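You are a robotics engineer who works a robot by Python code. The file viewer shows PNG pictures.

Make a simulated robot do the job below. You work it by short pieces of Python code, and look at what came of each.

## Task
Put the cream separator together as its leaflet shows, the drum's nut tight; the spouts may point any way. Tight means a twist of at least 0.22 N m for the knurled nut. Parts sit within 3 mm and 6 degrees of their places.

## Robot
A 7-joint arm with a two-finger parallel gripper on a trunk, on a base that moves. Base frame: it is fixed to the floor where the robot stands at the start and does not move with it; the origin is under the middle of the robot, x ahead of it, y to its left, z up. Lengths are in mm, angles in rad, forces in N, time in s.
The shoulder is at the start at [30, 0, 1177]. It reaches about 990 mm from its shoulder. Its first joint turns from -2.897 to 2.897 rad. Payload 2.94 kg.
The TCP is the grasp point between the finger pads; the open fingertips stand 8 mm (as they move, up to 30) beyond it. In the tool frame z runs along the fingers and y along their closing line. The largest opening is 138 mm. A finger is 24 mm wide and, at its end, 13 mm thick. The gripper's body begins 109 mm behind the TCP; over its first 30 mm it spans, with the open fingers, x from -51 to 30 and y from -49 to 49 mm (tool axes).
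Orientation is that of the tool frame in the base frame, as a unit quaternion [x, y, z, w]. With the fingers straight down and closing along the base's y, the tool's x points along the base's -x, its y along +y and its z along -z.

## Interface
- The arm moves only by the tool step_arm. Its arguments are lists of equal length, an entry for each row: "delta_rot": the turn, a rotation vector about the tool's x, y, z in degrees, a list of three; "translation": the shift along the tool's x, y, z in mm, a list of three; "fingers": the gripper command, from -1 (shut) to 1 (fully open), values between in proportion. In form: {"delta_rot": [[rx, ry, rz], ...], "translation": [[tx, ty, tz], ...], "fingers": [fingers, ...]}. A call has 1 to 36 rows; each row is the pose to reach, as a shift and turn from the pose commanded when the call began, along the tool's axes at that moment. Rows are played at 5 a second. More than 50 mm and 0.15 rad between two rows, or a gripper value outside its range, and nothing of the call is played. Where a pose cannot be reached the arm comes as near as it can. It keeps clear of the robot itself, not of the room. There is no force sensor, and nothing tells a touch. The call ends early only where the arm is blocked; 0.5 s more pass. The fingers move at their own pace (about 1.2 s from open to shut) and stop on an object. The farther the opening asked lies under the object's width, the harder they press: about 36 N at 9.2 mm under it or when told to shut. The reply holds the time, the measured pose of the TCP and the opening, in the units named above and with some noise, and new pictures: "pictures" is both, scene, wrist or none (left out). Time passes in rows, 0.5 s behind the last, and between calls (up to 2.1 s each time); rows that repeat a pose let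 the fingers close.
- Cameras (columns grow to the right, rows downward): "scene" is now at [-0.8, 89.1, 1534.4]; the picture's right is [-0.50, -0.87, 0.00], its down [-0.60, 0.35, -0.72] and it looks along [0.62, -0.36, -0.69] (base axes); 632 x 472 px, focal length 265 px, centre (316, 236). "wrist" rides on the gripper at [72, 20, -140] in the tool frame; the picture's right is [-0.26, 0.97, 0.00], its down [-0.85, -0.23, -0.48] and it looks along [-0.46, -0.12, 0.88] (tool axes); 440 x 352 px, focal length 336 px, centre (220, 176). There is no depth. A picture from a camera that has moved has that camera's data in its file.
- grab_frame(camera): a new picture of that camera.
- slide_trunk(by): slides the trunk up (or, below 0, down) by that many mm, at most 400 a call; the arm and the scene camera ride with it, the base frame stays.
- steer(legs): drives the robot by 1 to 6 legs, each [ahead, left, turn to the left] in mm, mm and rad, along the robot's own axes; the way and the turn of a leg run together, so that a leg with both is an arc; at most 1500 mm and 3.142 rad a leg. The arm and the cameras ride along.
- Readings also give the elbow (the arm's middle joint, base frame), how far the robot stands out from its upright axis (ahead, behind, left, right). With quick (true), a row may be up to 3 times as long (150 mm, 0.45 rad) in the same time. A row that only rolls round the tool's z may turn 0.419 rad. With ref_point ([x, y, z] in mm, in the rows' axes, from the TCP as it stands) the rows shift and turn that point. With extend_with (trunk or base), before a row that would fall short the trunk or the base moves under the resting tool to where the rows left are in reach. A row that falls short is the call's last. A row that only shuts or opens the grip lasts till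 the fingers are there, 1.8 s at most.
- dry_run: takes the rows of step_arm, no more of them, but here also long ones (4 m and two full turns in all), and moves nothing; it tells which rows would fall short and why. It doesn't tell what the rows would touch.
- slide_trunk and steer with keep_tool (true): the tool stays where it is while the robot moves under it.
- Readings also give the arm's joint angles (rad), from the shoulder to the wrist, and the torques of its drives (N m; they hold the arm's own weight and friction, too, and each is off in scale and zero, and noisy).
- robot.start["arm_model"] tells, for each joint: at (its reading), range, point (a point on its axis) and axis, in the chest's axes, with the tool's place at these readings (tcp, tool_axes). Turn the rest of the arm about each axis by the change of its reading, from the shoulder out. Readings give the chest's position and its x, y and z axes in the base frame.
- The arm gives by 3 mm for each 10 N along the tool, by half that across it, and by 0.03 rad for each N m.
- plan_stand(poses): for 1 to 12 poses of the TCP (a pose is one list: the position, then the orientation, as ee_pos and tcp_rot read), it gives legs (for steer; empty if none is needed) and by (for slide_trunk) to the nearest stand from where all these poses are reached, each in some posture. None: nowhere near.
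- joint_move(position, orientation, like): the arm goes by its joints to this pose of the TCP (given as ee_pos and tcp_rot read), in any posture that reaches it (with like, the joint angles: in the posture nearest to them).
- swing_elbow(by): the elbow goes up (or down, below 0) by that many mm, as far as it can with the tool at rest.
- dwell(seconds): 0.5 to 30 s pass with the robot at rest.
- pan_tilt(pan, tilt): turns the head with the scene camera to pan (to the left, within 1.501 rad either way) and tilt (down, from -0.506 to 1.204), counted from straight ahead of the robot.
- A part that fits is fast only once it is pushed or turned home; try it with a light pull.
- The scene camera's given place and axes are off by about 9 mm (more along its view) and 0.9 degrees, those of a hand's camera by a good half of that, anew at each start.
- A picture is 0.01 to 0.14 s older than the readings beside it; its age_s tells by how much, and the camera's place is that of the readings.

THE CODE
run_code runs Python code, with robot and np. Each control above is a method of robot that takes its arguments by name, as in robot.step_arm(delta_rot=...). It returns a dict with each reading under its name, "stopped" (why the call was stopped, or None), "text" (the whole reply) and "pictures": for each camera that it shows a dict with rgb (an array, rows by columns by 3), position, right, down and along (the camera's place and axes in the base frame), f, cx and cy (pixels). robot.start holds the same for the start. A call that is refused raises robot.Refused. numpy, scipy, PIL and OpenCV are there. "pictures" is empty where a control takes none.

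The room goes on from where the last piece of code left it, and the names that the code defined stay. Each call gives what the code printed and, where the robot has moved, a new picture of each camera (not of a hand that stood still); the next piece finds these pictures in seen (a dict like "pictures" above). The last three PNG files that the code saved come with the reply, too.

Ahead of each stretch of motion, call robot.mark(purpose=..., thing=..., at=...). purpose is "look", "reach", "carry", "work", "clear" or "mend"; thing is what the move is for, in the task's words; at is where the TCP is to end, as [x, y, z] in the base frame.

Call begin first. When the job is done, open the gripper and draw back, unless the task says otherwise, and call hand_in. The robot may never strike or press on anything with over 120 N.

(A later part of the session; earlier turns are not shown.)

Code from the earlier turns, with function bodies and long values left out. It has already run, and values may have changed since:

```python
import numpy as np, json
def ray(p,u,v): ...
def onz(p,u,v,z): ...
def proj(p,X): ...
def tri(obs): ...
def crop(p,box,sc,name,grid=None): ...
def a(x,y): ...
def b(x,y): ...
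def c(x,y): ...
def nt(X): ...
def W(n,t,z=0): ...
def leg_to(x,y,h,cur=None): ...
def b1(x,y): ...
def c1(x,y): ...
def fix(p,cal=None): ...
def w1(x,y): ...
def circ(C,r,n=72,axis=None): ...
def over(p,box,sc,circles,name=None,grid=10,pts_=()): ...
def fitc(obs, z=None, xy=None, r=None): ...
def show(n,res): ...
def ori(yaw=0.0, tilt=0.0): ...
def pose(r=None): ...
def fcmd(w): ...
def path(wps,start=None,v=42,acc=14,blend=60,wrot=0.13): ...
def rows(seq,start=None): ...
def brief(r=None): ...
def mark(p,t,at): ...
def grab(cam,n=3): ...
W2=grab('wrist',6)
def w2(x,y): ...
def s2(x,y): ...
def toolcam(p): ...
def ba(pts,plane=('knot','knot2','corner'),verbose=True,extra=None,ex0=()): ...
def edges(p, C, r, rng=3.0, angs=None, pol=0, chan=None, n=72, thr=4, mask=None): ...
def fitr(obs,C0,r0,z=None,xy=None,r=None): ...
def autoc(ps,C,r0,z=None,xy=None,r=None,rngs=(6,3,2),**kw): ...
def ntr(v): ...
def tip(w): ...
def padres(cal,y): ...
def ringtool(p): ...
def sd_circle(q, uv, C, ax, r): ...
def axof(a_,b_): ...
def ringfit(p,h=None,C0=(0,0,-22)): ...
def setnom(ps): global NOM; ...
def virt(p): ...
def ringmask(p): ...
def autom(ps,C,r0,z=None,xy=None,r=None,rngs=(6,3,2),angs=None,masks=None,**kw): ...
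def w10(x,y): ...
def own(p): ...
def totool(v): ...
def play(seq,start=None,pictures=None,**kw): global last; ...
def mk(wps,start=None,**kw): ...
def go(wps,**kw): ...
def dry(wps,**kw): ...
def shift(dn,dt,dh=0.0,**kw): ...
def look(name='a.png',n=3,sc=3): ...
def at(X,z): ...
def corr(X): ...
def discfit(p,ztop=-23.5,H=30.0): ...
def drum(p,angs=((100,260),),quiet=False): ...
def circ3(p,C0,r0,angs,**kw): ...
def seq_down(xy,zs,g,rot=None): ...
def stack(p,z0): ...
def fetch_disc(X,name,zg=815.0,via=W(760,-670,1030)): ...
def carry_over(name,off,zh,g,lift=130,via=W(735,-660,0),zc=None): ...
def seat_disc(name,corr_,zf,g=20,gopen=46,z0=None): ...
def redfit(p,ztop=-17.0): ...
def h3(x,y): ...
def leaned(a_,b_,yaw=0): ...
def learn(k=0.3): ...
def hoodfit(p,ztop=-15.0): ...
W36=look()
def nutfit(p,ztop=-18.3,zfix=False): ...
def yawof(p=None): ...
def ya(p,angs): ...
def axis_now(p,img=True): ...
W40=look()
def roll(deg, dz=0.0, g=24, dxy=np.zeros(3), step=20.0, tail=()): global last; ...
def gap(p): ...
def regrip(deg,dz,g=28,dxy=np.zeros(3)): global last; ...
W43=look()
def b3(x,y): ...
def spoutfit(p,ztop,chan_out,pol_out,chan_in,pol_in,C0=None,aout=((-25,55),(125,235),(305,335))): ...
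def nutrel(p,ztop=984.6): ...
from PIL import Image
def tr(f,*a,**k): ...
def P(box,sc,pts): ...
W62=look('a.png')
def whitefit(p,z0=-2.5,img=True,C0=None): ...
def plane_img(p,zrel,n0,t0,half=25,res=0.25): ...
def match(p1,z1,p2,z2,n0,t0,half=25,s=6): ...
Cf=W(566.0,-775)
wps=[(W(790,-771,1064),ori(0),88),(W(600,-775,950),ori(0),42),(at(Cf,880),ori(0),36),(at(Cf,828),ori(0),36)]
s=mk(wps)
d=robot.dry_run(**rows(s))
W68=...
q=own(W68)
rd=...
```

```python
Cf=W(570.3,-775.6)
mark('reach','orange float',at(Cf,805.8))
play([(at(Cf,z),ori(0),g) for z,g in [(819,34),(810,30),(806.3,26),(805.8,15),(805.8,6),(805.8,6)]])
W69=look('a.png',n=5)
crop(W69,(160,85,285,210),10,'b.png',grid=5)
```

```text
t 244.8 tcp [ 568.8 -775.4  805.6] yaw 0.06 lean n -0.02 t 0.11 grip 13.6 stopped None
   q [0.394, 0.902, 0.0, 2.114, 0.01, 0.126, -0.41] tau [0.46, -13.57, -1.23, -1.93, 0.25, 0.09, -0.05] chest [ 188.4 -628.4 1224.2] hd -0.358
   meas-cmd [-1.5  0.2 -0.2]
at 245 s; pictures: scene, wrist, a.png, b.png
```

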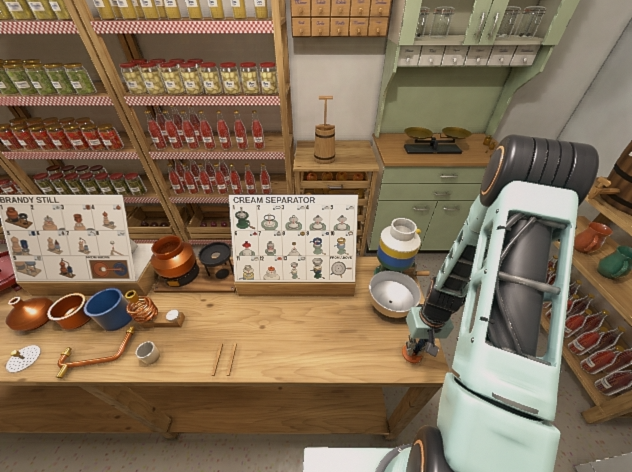

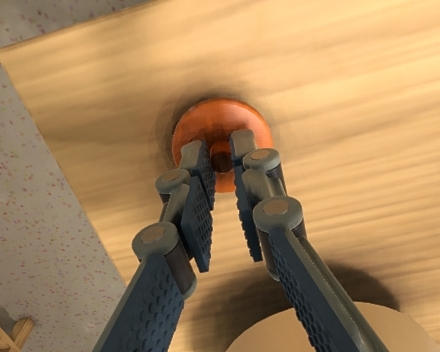

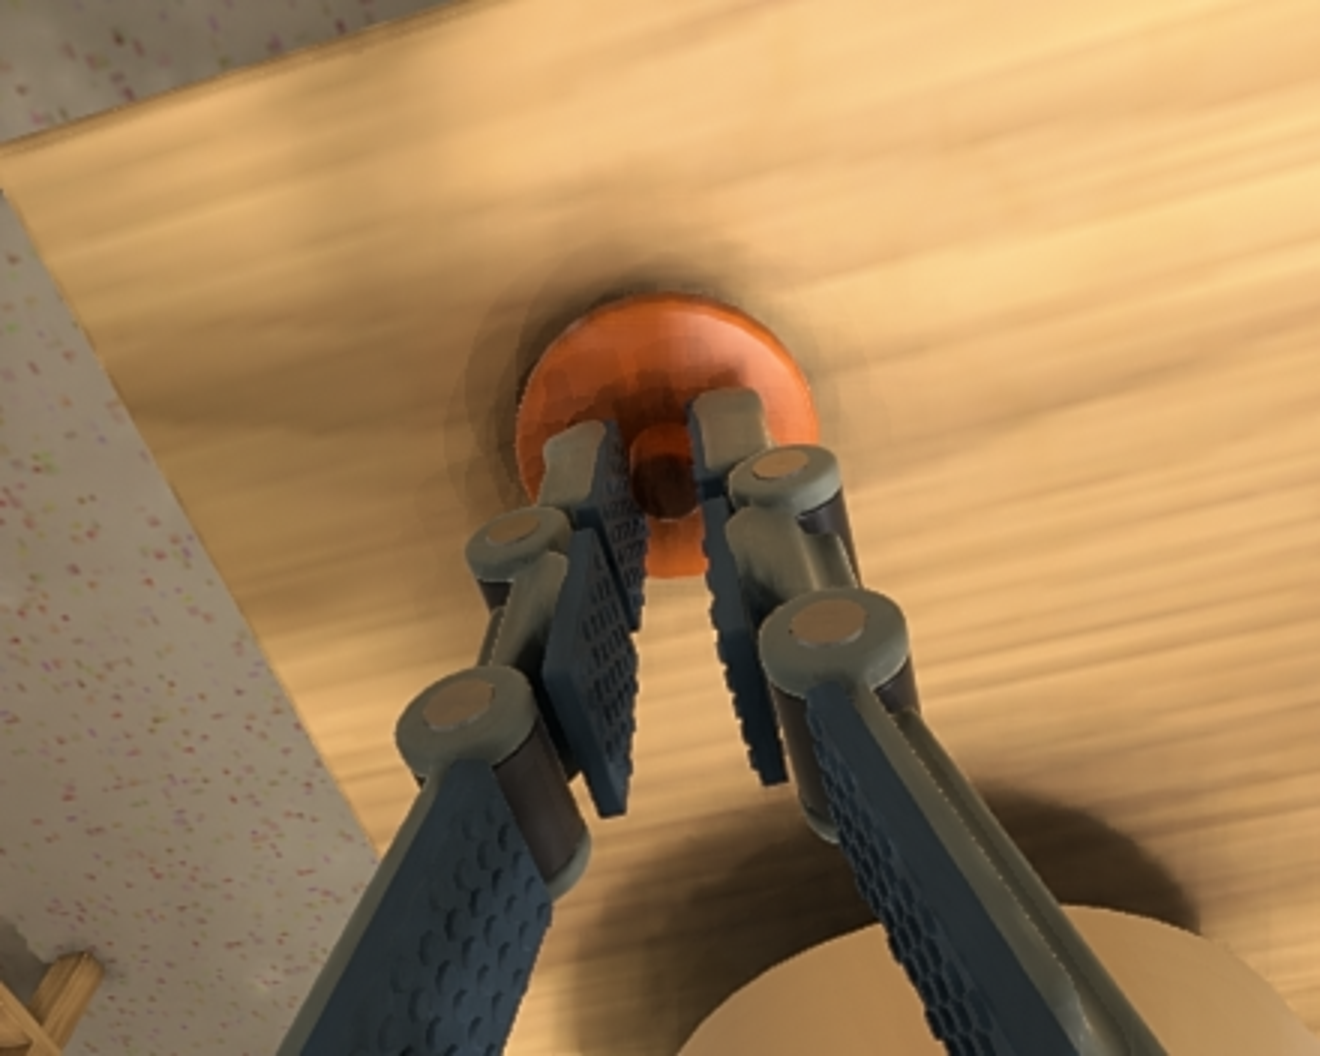

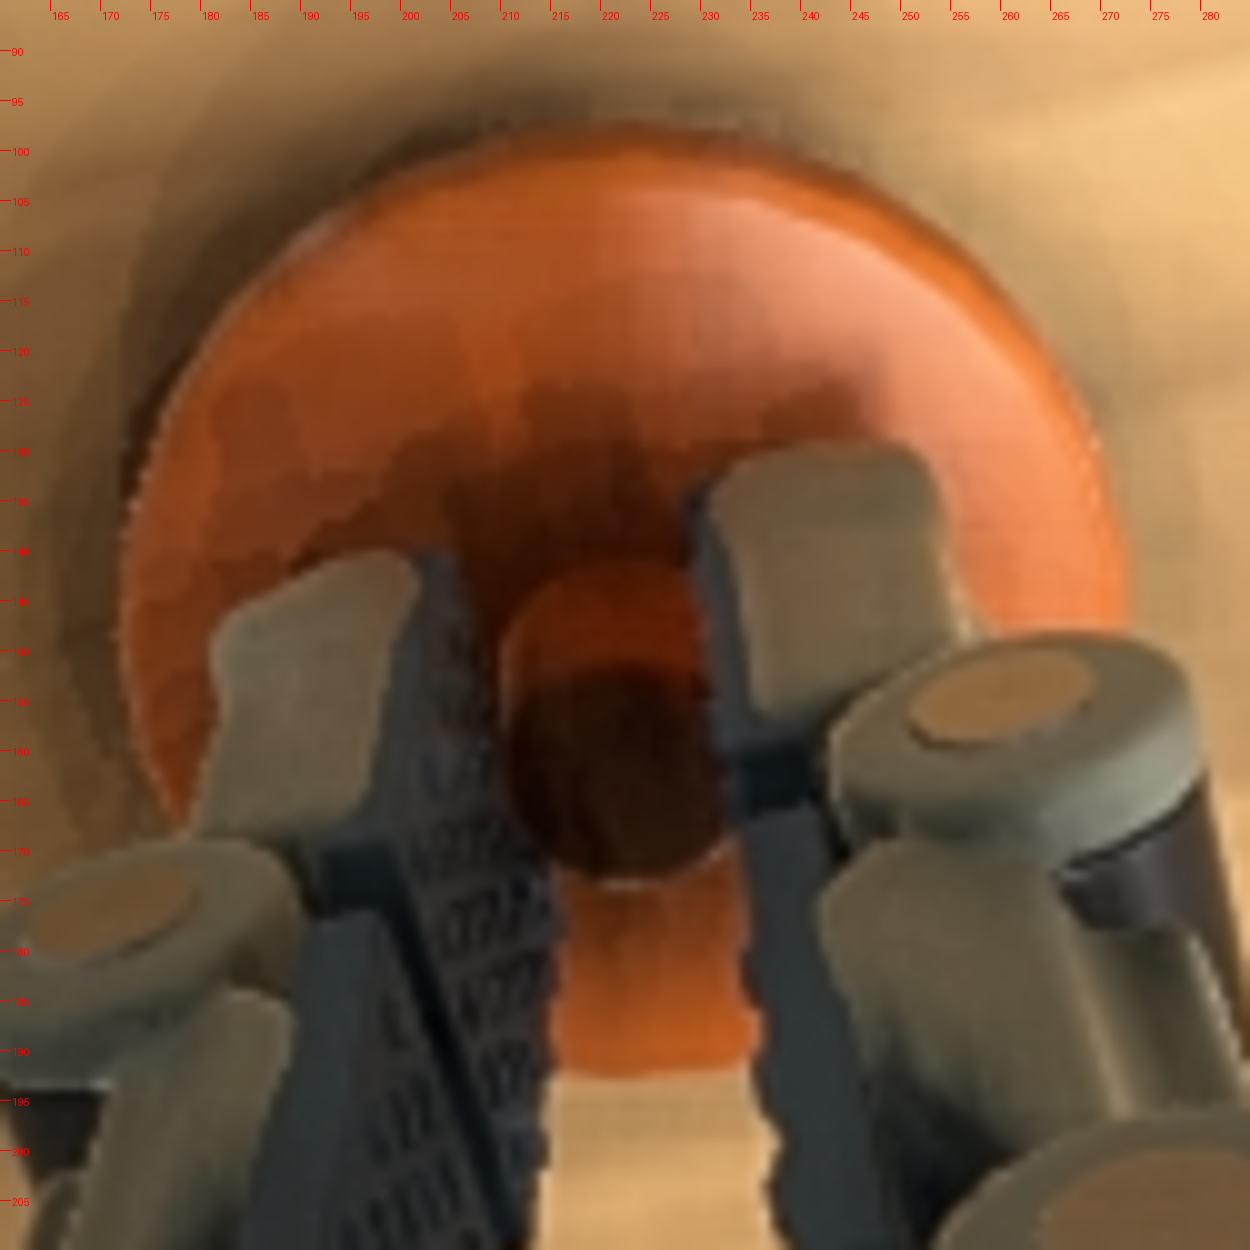

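```python
def floatfit(p,C0=None):
    q=virt(p); C0=W(1.5,-0.7,-38.6) if C0 is None else C0
    rd=circ3(q,C0,29.4,((-18,2),(100,250)),z=-38.6,rngs=(3,2,1.5),chan=(1,-1,0)); show('disc',rd); return rd
rd=floatfit(W69)
off=nt(rd[0])[:2]
Tf=W(877.1+3.5-off[0]-0.4,-769.0-0.3-off[1]); print(nt(Tf))
wps=[(at(Cf,900),ori(0),6),(W(690,-772,1070),ori(0),6),(W(795,-770,1092),ori(0),6),(at(Tf,1090),ori(0),6),(at(Tf,1076),ori(0),6)]
s=mk(wps)
print([tuple(np.round(nt(x[0])).astype(int).tolist()) for x in s])
d=robot.dry_run(**rows(s)); print(d['text'][:200])
if 'every row' in d['text']:
    mark('carry','orange float',at(Tf,1076))
    go(wps)
    W70=look('a.png',n=5)
```

```text
disc [  2.8  -0.5 -38.6] D 58.9 rms 0.49
[ 877.4 -768.8    0. ]
[(570, -776, 820), (570, -776, 847), (574, -776, 888), (590, -775, 926), (613, -774, 960), (636, -774, 994), (660, -773, 1028), (689, -772, 1057), (725, -771, 1076), (765, -771, 1086), (806, -770, 1090), (848, -769, 1091), (875, -769, 1089), (877, -769, 1076)]
every row is in reach
t 248.1 tcp [ 877.8 -769.9 1078. ] yaw 0.06 lean n -0.02 t 0.11 grip 13.6 stopped None
   q [0.208, 1.018, 0.0, 0.754, 0.002, 1.372, -0.211] tau [0.4, -20.05, -0.67, -7.73, 0.25, 0.02, -0.05] chest [ 188.4 -628.4 1224.2] hd -0.358
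   meas-cmd [ 0.4 -1.1  2. ]
at 248 s; pictures: scene, wrist, a.png
```

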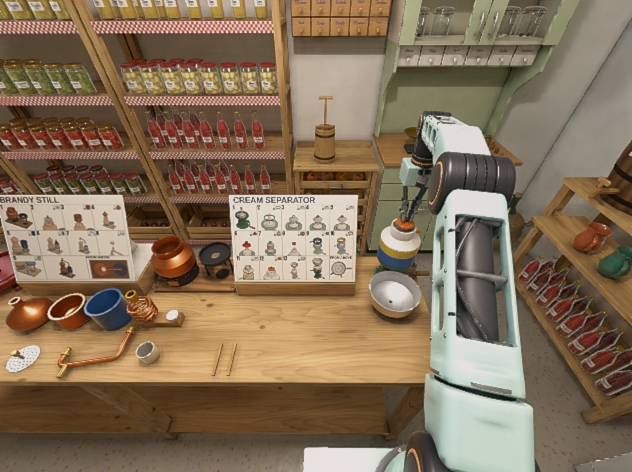

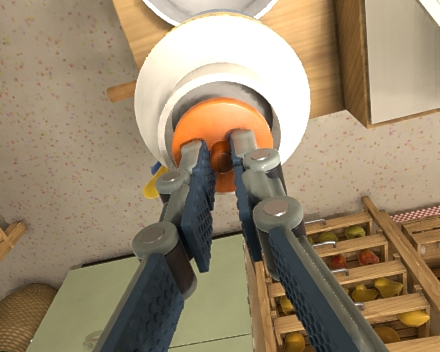

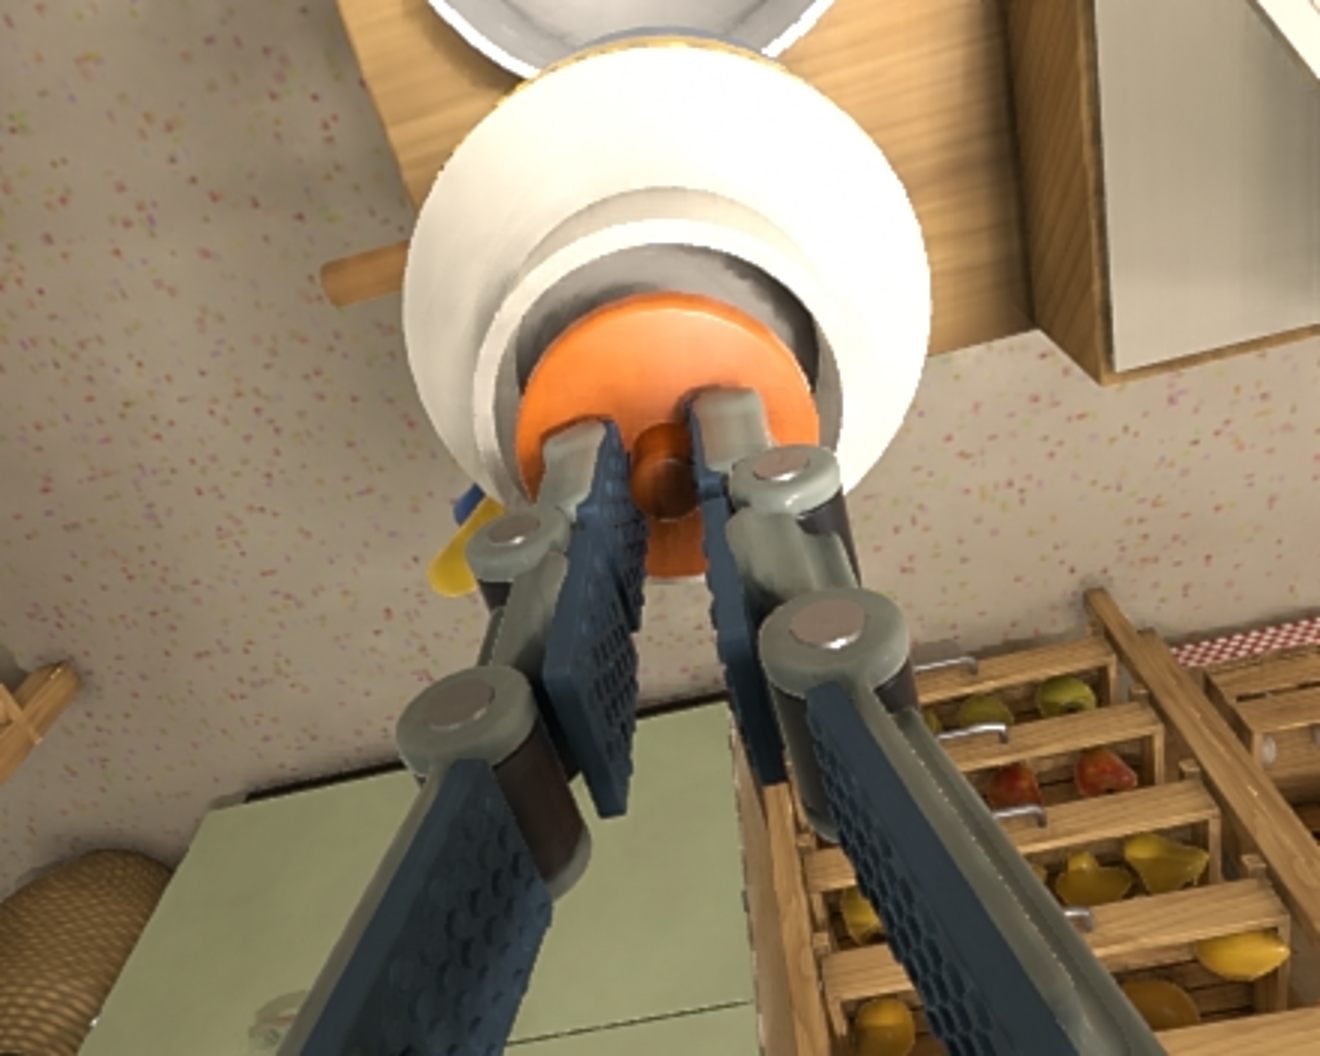

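```python
rd=floatfit(W70,C0=W(2.8,-0.5,-38.6))
q=virt(W70)
r2=circ3(q,W(3,-0.3,-53),35.65,((100,260),),r=35.65,rngs=(2,1.5,1.2)); show('inner',r2)
r3=circ3(q,W(3,-0.3,-107),66,((70,290),),r=66,rngs=(2,1.5,1.2)); show('flange',r3)
for nm,p in [('69',W69),('70',W70)]:
    print(nm,np.round(nt(onz(virt(p),222.3,162,-20.8)),1))
over(q,(140,50,310,210),8,[(r2[0],35.65),(rd[0],rd[1])],'a.png')
```

```text
disc [  2.4   0.1 -38.6] D 59.4 rms 0.65
inner [  2.6  -0.3 -52.9] D 71.3 rms 0.1
flange [   2.3   -0.1 -105.7] D 132 rms 0.13
69 [  2.7  -0.3 -20.8]
70 [  2.7  -0.3 -20.8]
at 248 s; pictures: a.png
```

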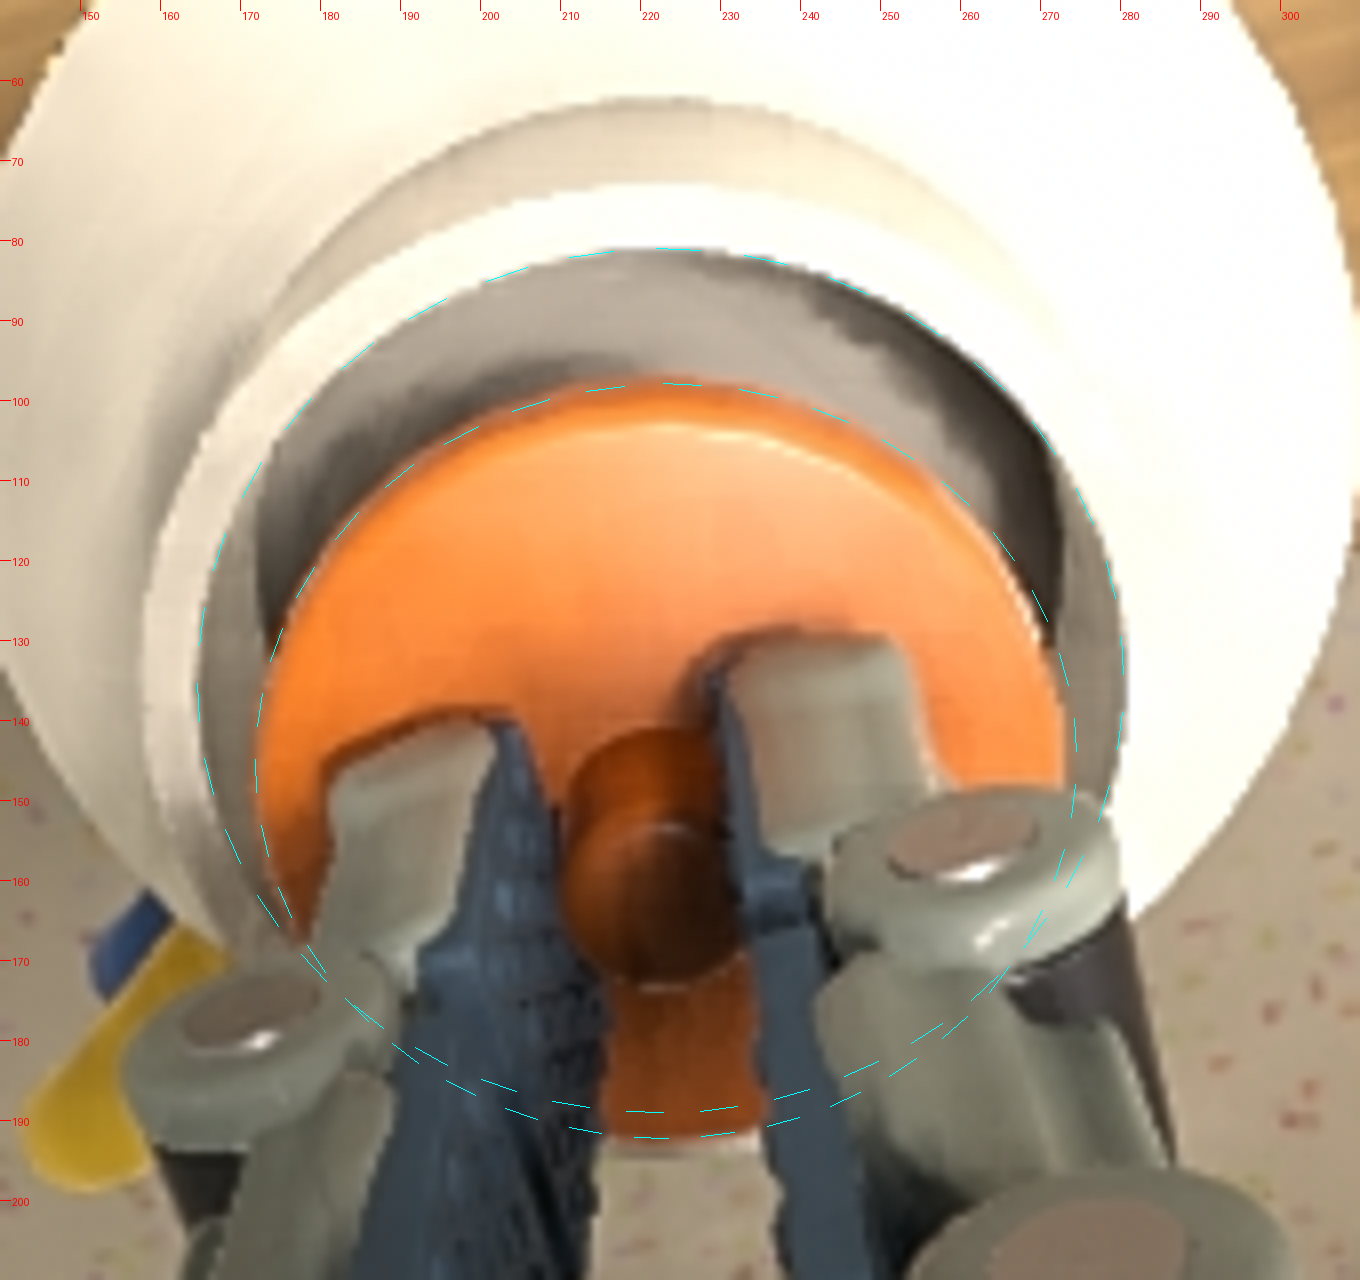

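```python
Tf=Tf+W(-0.4,-0.5)
mark('carry','orange float',at(Tf,1040))
play([(at(Tf,z),ori(0),6) for z in [1067,1056,1048,1043,1040]])
W71=look('a.png',n=5)
q=virt(W71)
r2=circ3(q,W(2.7,-0.3,-16.8),35.65,((100,250),),r=35.65,rngs=(2,1.5,1.2)); show('inner',r2)
r3=circ3(q,W(2.7,-0.3,-70.6),66,((90,260),),r=66,rngs=(2,1.5,1.2)); show('flange',r3)
```

```text
t 249.6 tcp [ 876.7 -769.9 1039.9] yaw 0.06 lean n -0.02 t 0.11 grip 13.6 stopped None
   q [0.208, 1.044, 0.0, 0.81, 0.002, 1.29, -0.211] tau [0.12, -19.53, -0.91, -7.44, 0.25, 0.02, -0.05] chest [ 188.4 -628.4 1224.2] hd -0.358
   meas-cmd [-0.3 -0.6 -0.1]
inner [  2.7  -0.3 -15.2] D 71.3 rms 0.1
flange [  2.5  -0.2 -69.4] D 132 rms 0.12
at 250 s; pictures: scene, wrist, a.png
```

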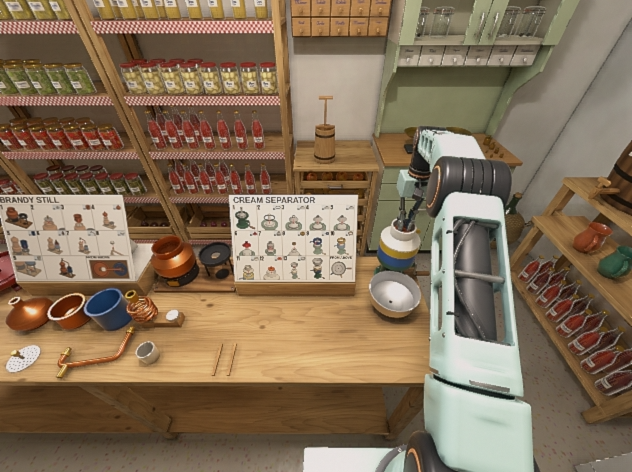

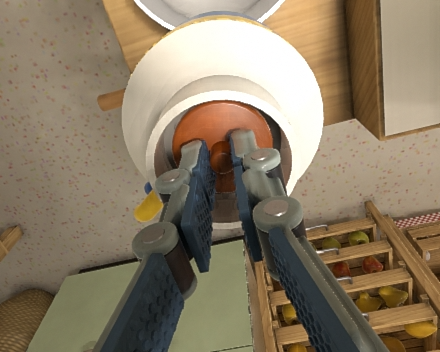

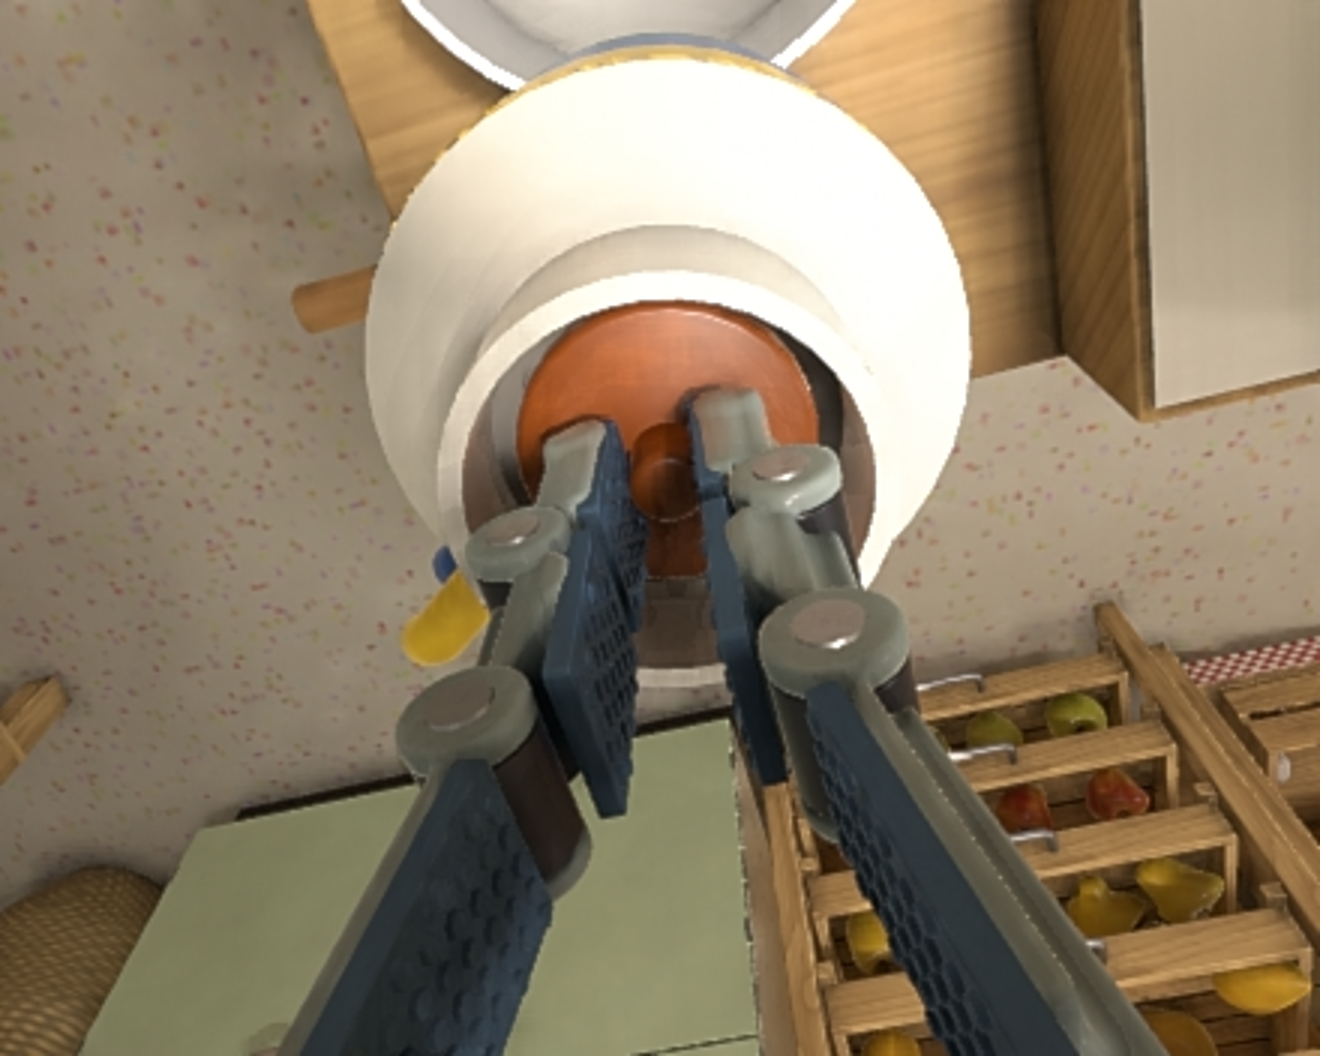

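```python
mark('carry','orange float',at(Tf,1037.5))
play([(at(Tf,z),ori(0),6) for z in [1038.7,1037.5]])
W72=look('a.png',n=5)
q=virt(W72)
r2=circ3(q,W(2.7,-0.3,-13.5),35.65,((100,250),),r=35.65,rngs=(2,1.5,1.2)); show('inner',r2)
r3=circ3(q,W(2.7,-0.3,-67.6),66,((90,260),),r=66,rngs=(2,1.5,1.2)); show('flange',r3)
```

```text
t 250.1 tcp [ 875.6 -770.  1039.1] yaw 0.06 lean n -0.02 t 0.11 grip 13.6 stopped None
   q [0.209, 1.044, 0.0, 0.812, 0.002, 1.288, -0.215] tau [0.46, -17.56, -1.44, -7.06, 0.05, -0.14, 0.02] chest [ 187.9 -628.4 1224.2] hd -0.358
   meas-cmd [-1.4 -0.7  1.6]
inner [  3.6   0.4 -15. ] D 71.3 rms 0.11
flange [  3.4   0.6 -68.7] D 132 rms 0.14
at 250 s; pictures: scene, wrist, a.png
```

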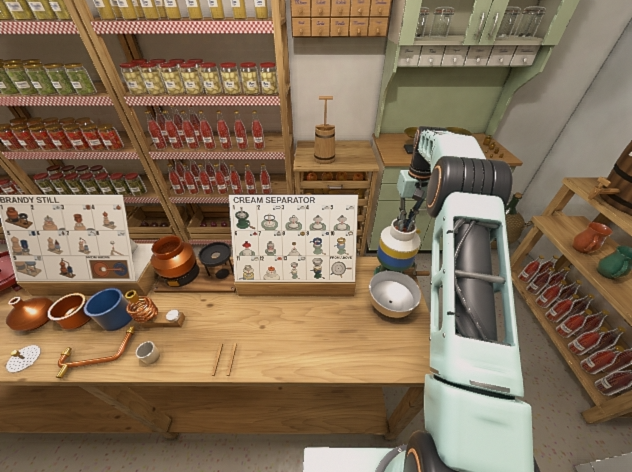

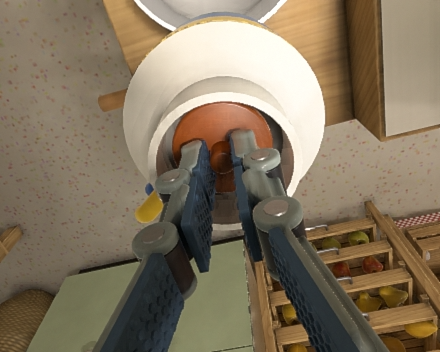

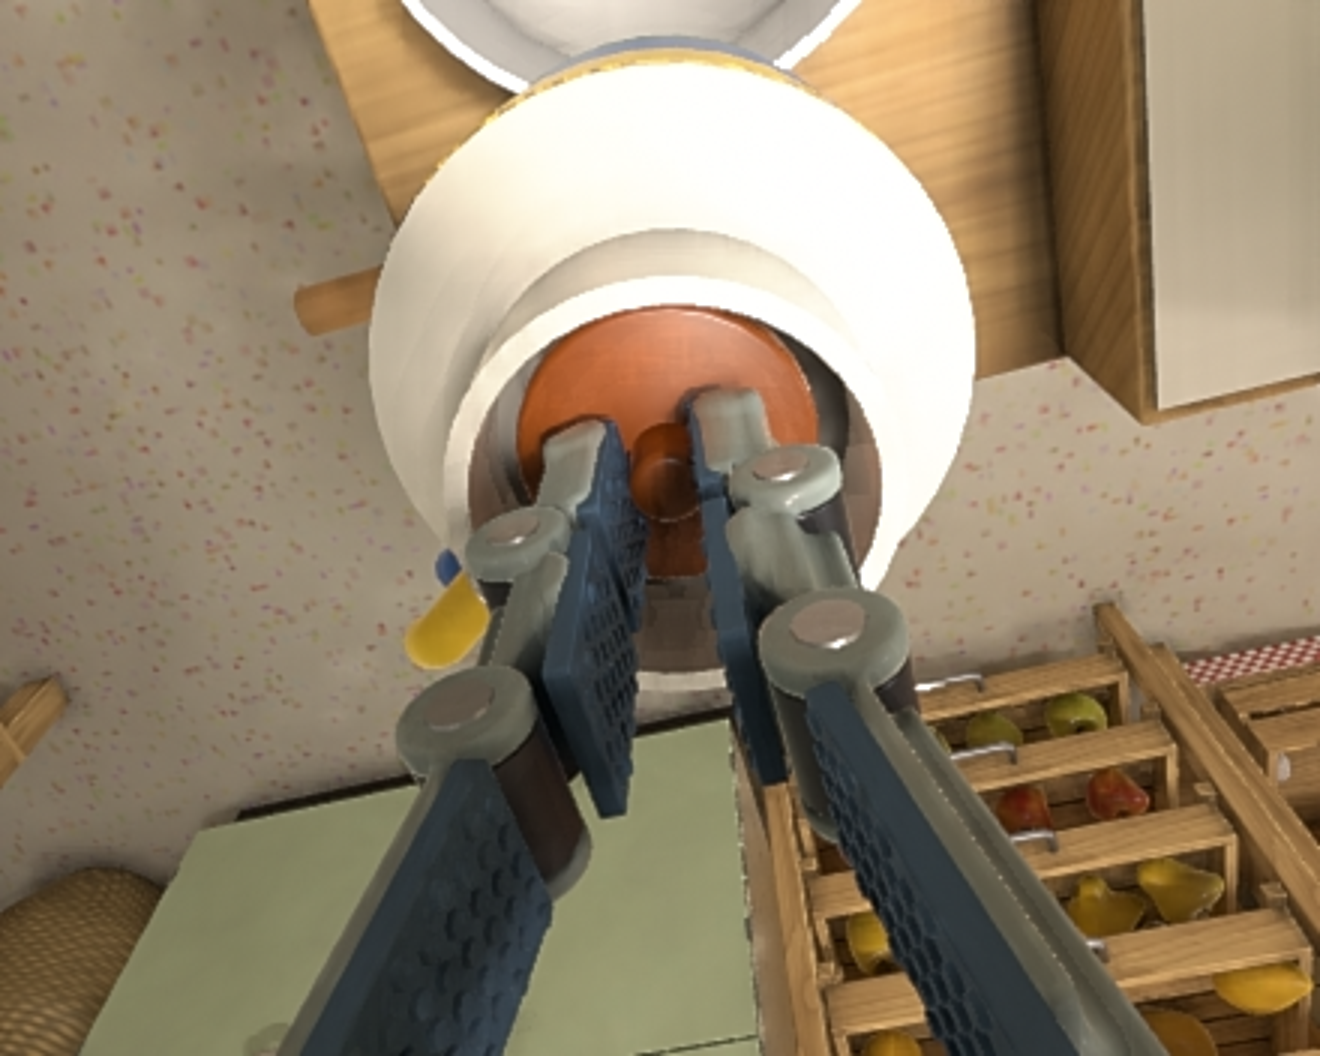

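```python
Tf2=Tf+W(0.7,0.6)
mark('clear','orange float',at(Tf2,1078))
play([(at(Tf2,z),ori(0),g) for z,g in [(1039.6,6),(1039.8,6),(1039.8,18),(1040.5,24),(1048,24),(1064,24),(1078,28)]])
W73=look('a.png',n=5)
q=virt(W73)
r2=circ3(q,W(3,-0.3,-53.5),35.65,((100,260),),r=35.65,rngs=(2,1.5,1.2)); show('inner',r2)
zd=r2[0][2]-32+8.2
rd=circ3(q,at(r2[0],zd),29.4,((-30,20),(100,135),(200,250)),z=zd,r=29.4,rngs=(3,2,1.5),chan=(1,-1,0)); show('disc',rd)
over(q,(140,50,310,210),8,[(r2[0],35.65),(rd[0],rd[1]),(at(r2[0],zd+18),7)],'b.png')
```

```text
t 252.4 tcp [ 877.1 -768.9 1077.2] yaw 0.06 lean n -0.02 t 0.11 grip 28.1 stopped None
   q [0.208, 1.019, 0.0, 0.749, 0.002, 1.374, -0.211] tau [0.25, -18.54, -1.0, -8.16, 0.28, 0.23, 0.0] chest [ 188.5 -628.5 1224.2] hd -0.358
   meas-cmd [-0.6 -0.2 -0.8]
inner [  2.4  -0.4 -52.2] D 71.3 rms 0.12
disc [  2.7  -0.2 -76. ] D 58.8 rms 0.46
at 252 s; pictures: scene, wrist, a.png, b.png
```

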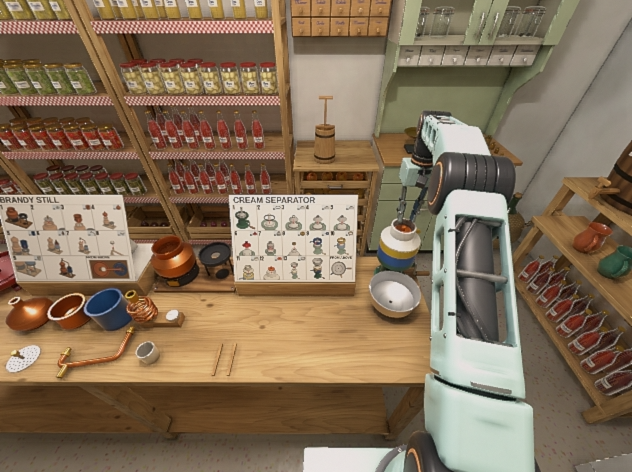

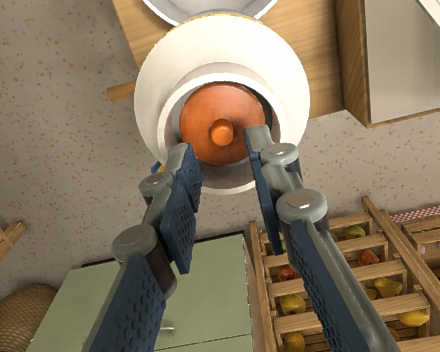

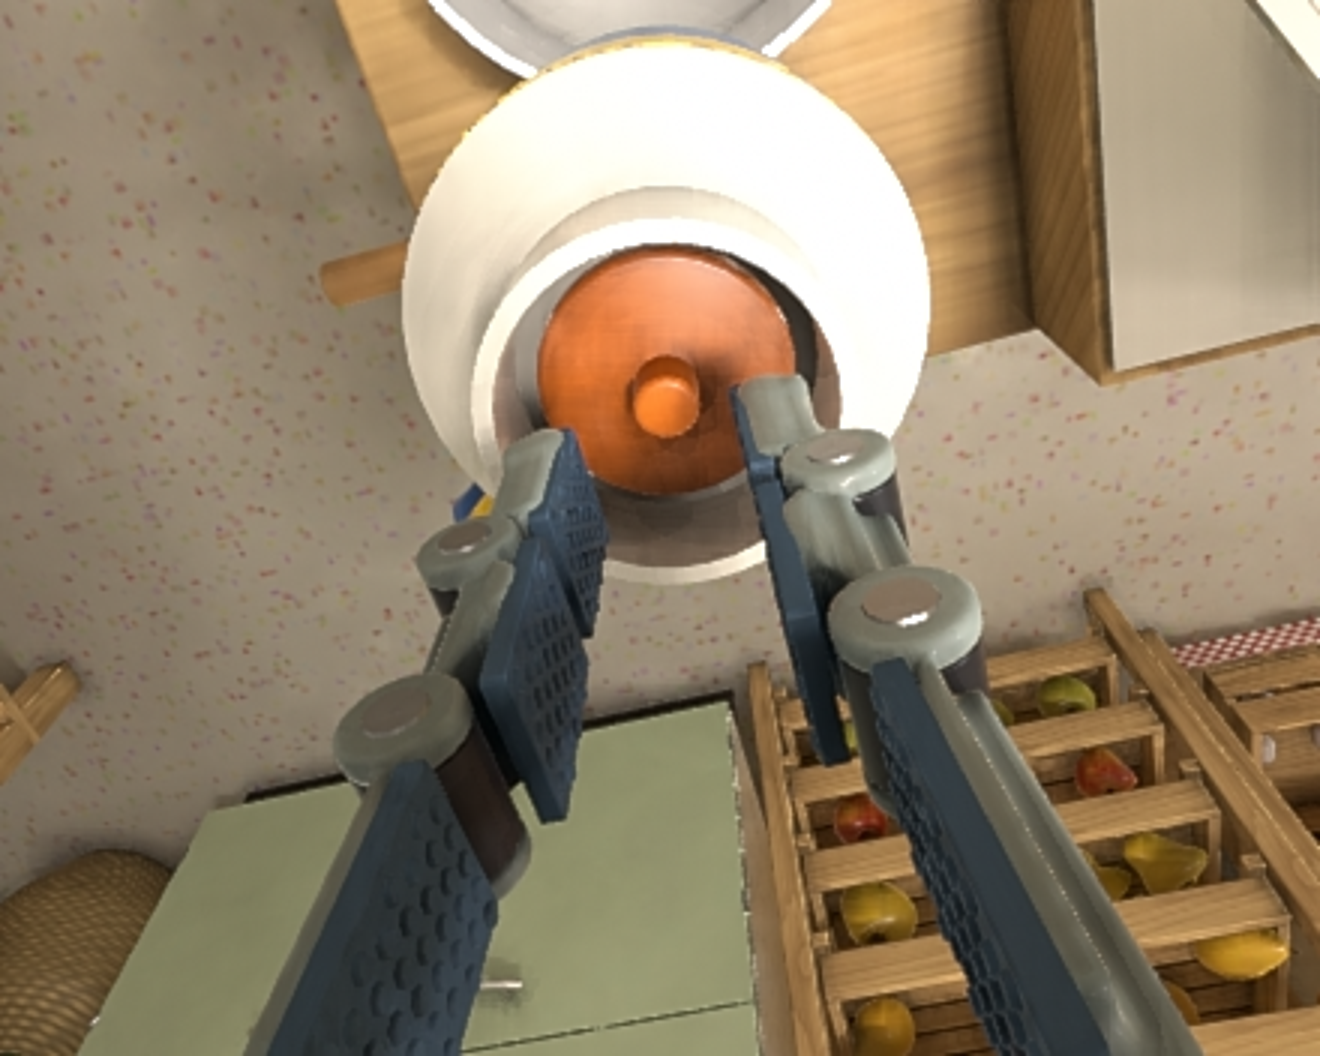

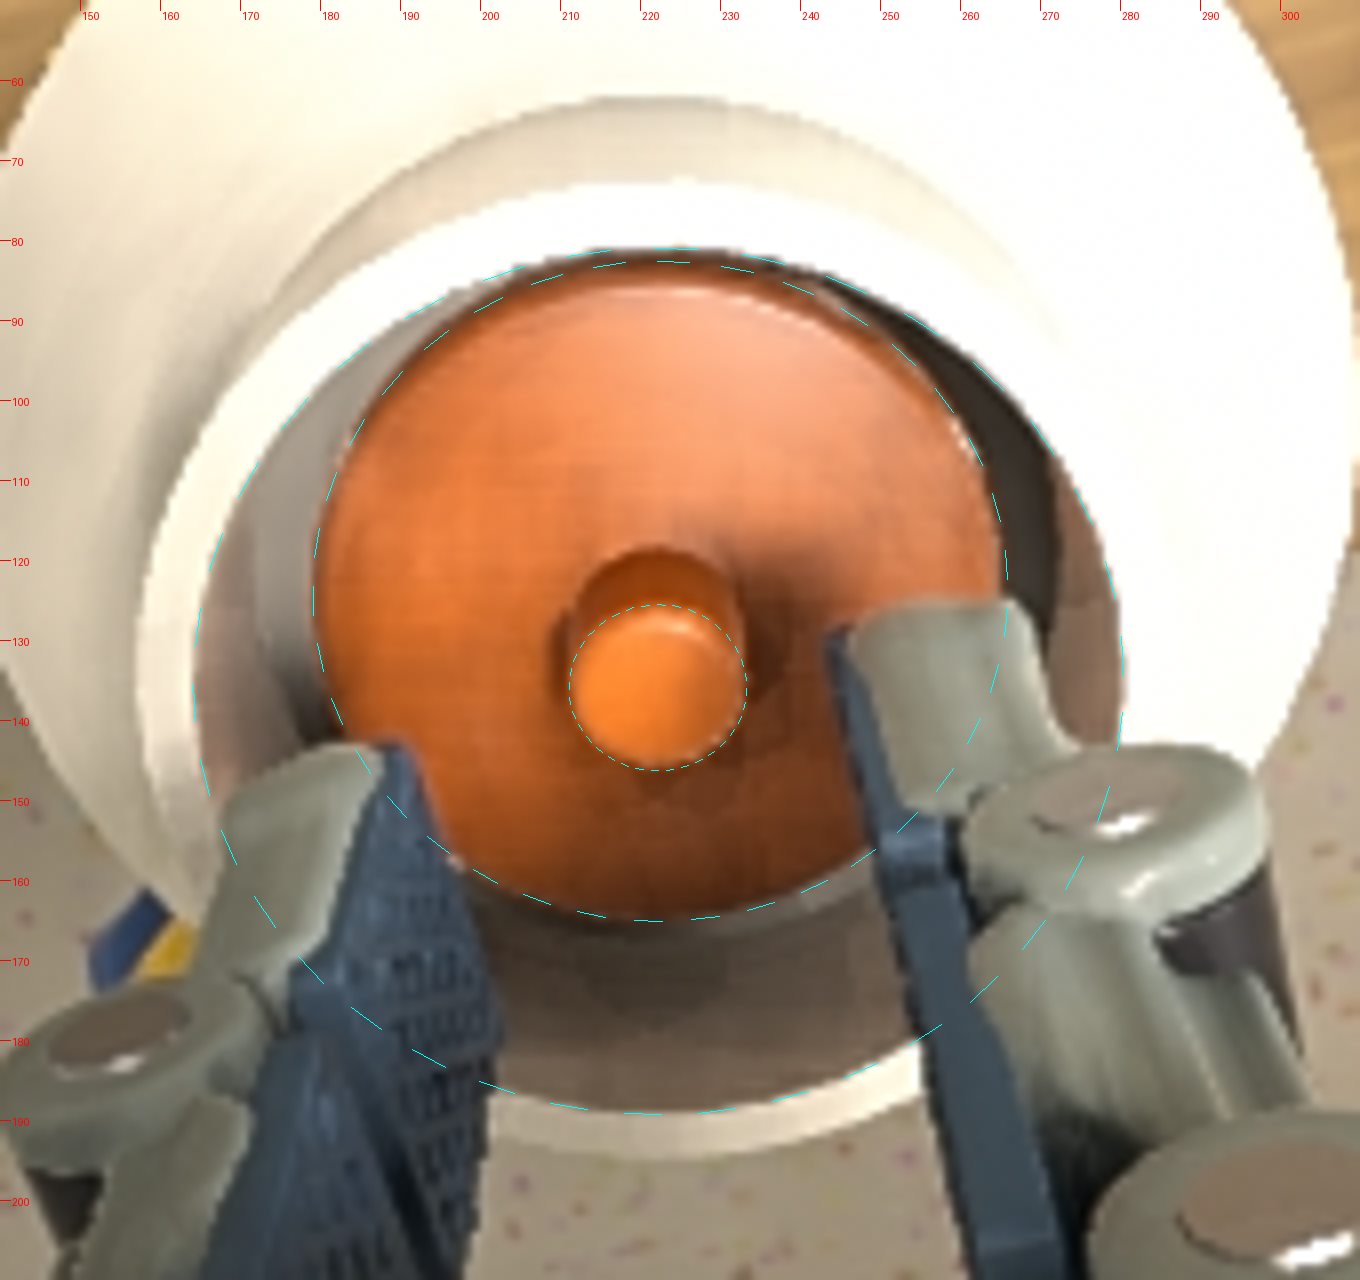

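```python
Cb=W(753,-748,830)
for i in range(74):
    p=globals()['W%d'%i]
    q=fix(p); uv=proj(q,Cb)
    d=(Cb-np.array(q['position']))@np.array(q['along'])
    if d>0 and -40<uv[0]<480 and -10<uv[1]<420: print(i,np.round(uv),round(d),np.round(nt(q['position'])), round(p.get('grip',0)))
def sheet(L,name,sc=1.5):
    ims=[np.asarray(globals()['W%d'%i]['rgb']).astype(np.uint8) for i in L]
    while len(ims)%3: ims.append(ims[0]*0)
    A=np.vstack([np.hstack(ims[k:k+3]) for k in range(0,len(ims),3)])
    Image.fromarray(A).save(name)
sheet([2,9,27,36,37,38,41,45,46],'a.png')
```

```text
0 [ 29. 357.] 676 [  78. -421. 1248.] 0
1 [449. 354.] 667 [   27. -1026.  1246.] 0
2 [199.  88.] 385 [ 667. -699. 1216.] 138
9 [252. 140.] 379 [ 604. -745. 1182.] 89
27 [258. 115.] 388 [ 620. -753. 1204.] 26
38 [294. 168.] 376 [ 929. -830. 1163.] 32
39 [293. 169.] 369 [ 925. -829. 1156.] 32
40 [294. 174.] 363 [ 925. -827. 1149.] 32
41 [210. 196.] 374 [ 951. -777. 1147.] 32
42 [294. 177.] 361 [ 925. -829. 1146.] 34
43 [211. 199.] 372 [ 952. -777. 1144.] 34
44 [212. 200.] 373 [ 953. -776. 1145.] 34
45 [345.  -3.] 279 [ 823. -824. 1146.] 33
46 [84. 73.] 307 [ 882. -694. 1145.] 33
47 [86. 92.] 315 [ 893. -694. 1144.] 33
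48 [93. 89.] 328 [ 892. -695. 1158.] 56
62 [  6. 285.] 265 [ 603. -531. 1023.] 106
63 [-38. 348.] 220 [ 601. -532.  970.] 80
68 [325. 392.] 241 [ 490. -755.  967.] 36
at 252 s; pictures: a.png
```

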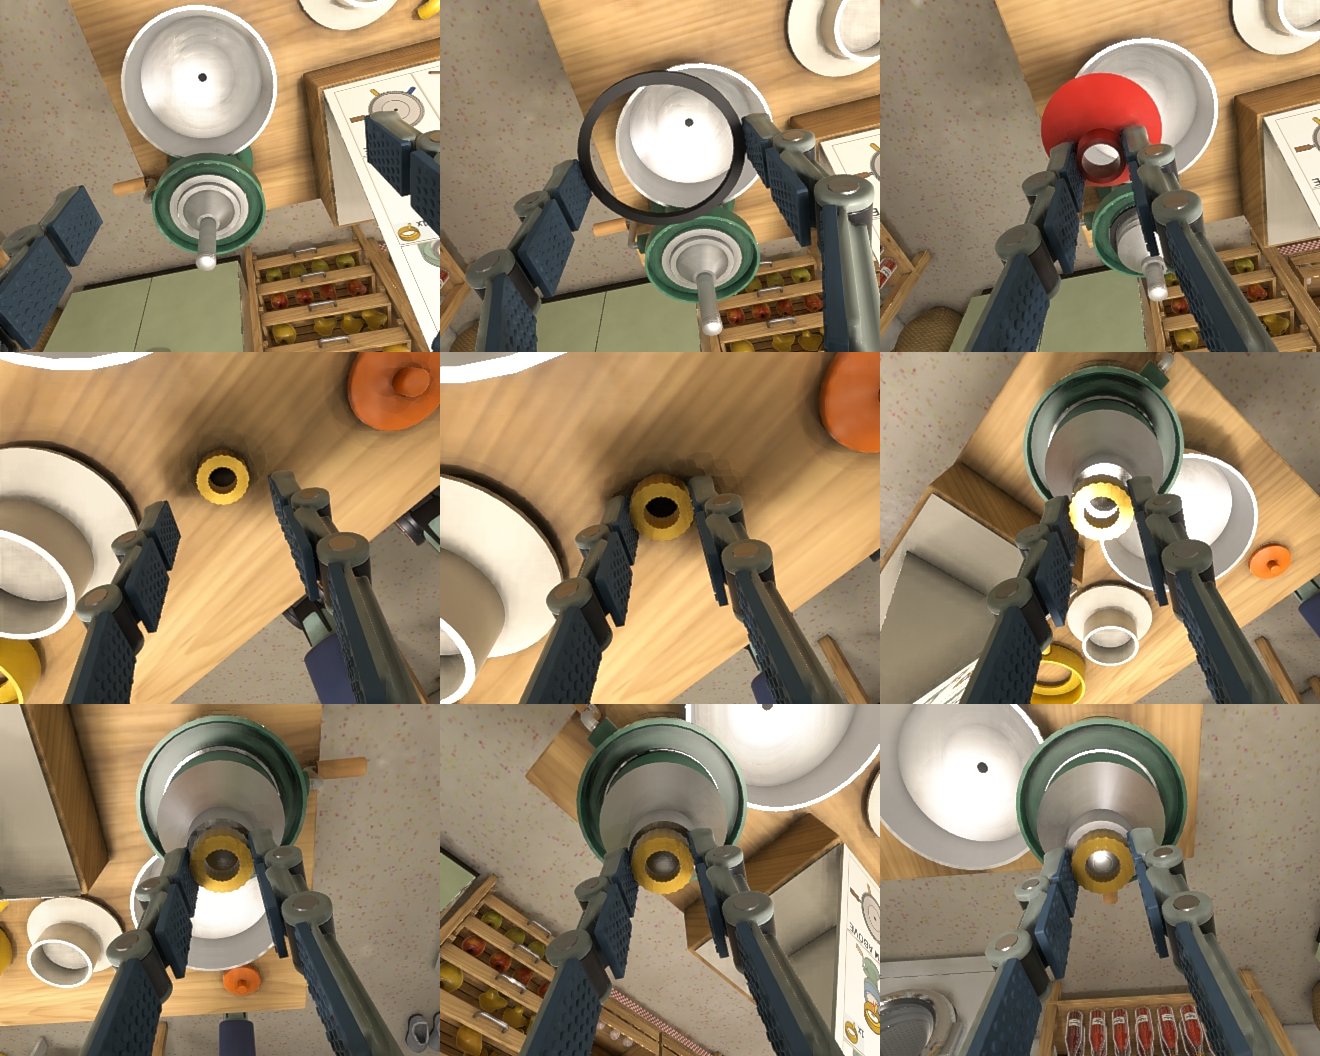

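```python
Bc=W(753.4,-747.7)
cs=[(at(Bc,850),85),(at(Bc,808),72.5)]
over(W2,(110,0,290,175),7,cs,'a.png')
over(own(W68),(190,250,440,352),5,cs+[(at(Bc,808),76)],'b.png')
over(own(W62),(0,160,160,352),6,cs+[(at(Bc,808),76)],'c.png')
```

```text
at 252 s; pictures: a.png, b.png, c.png
```

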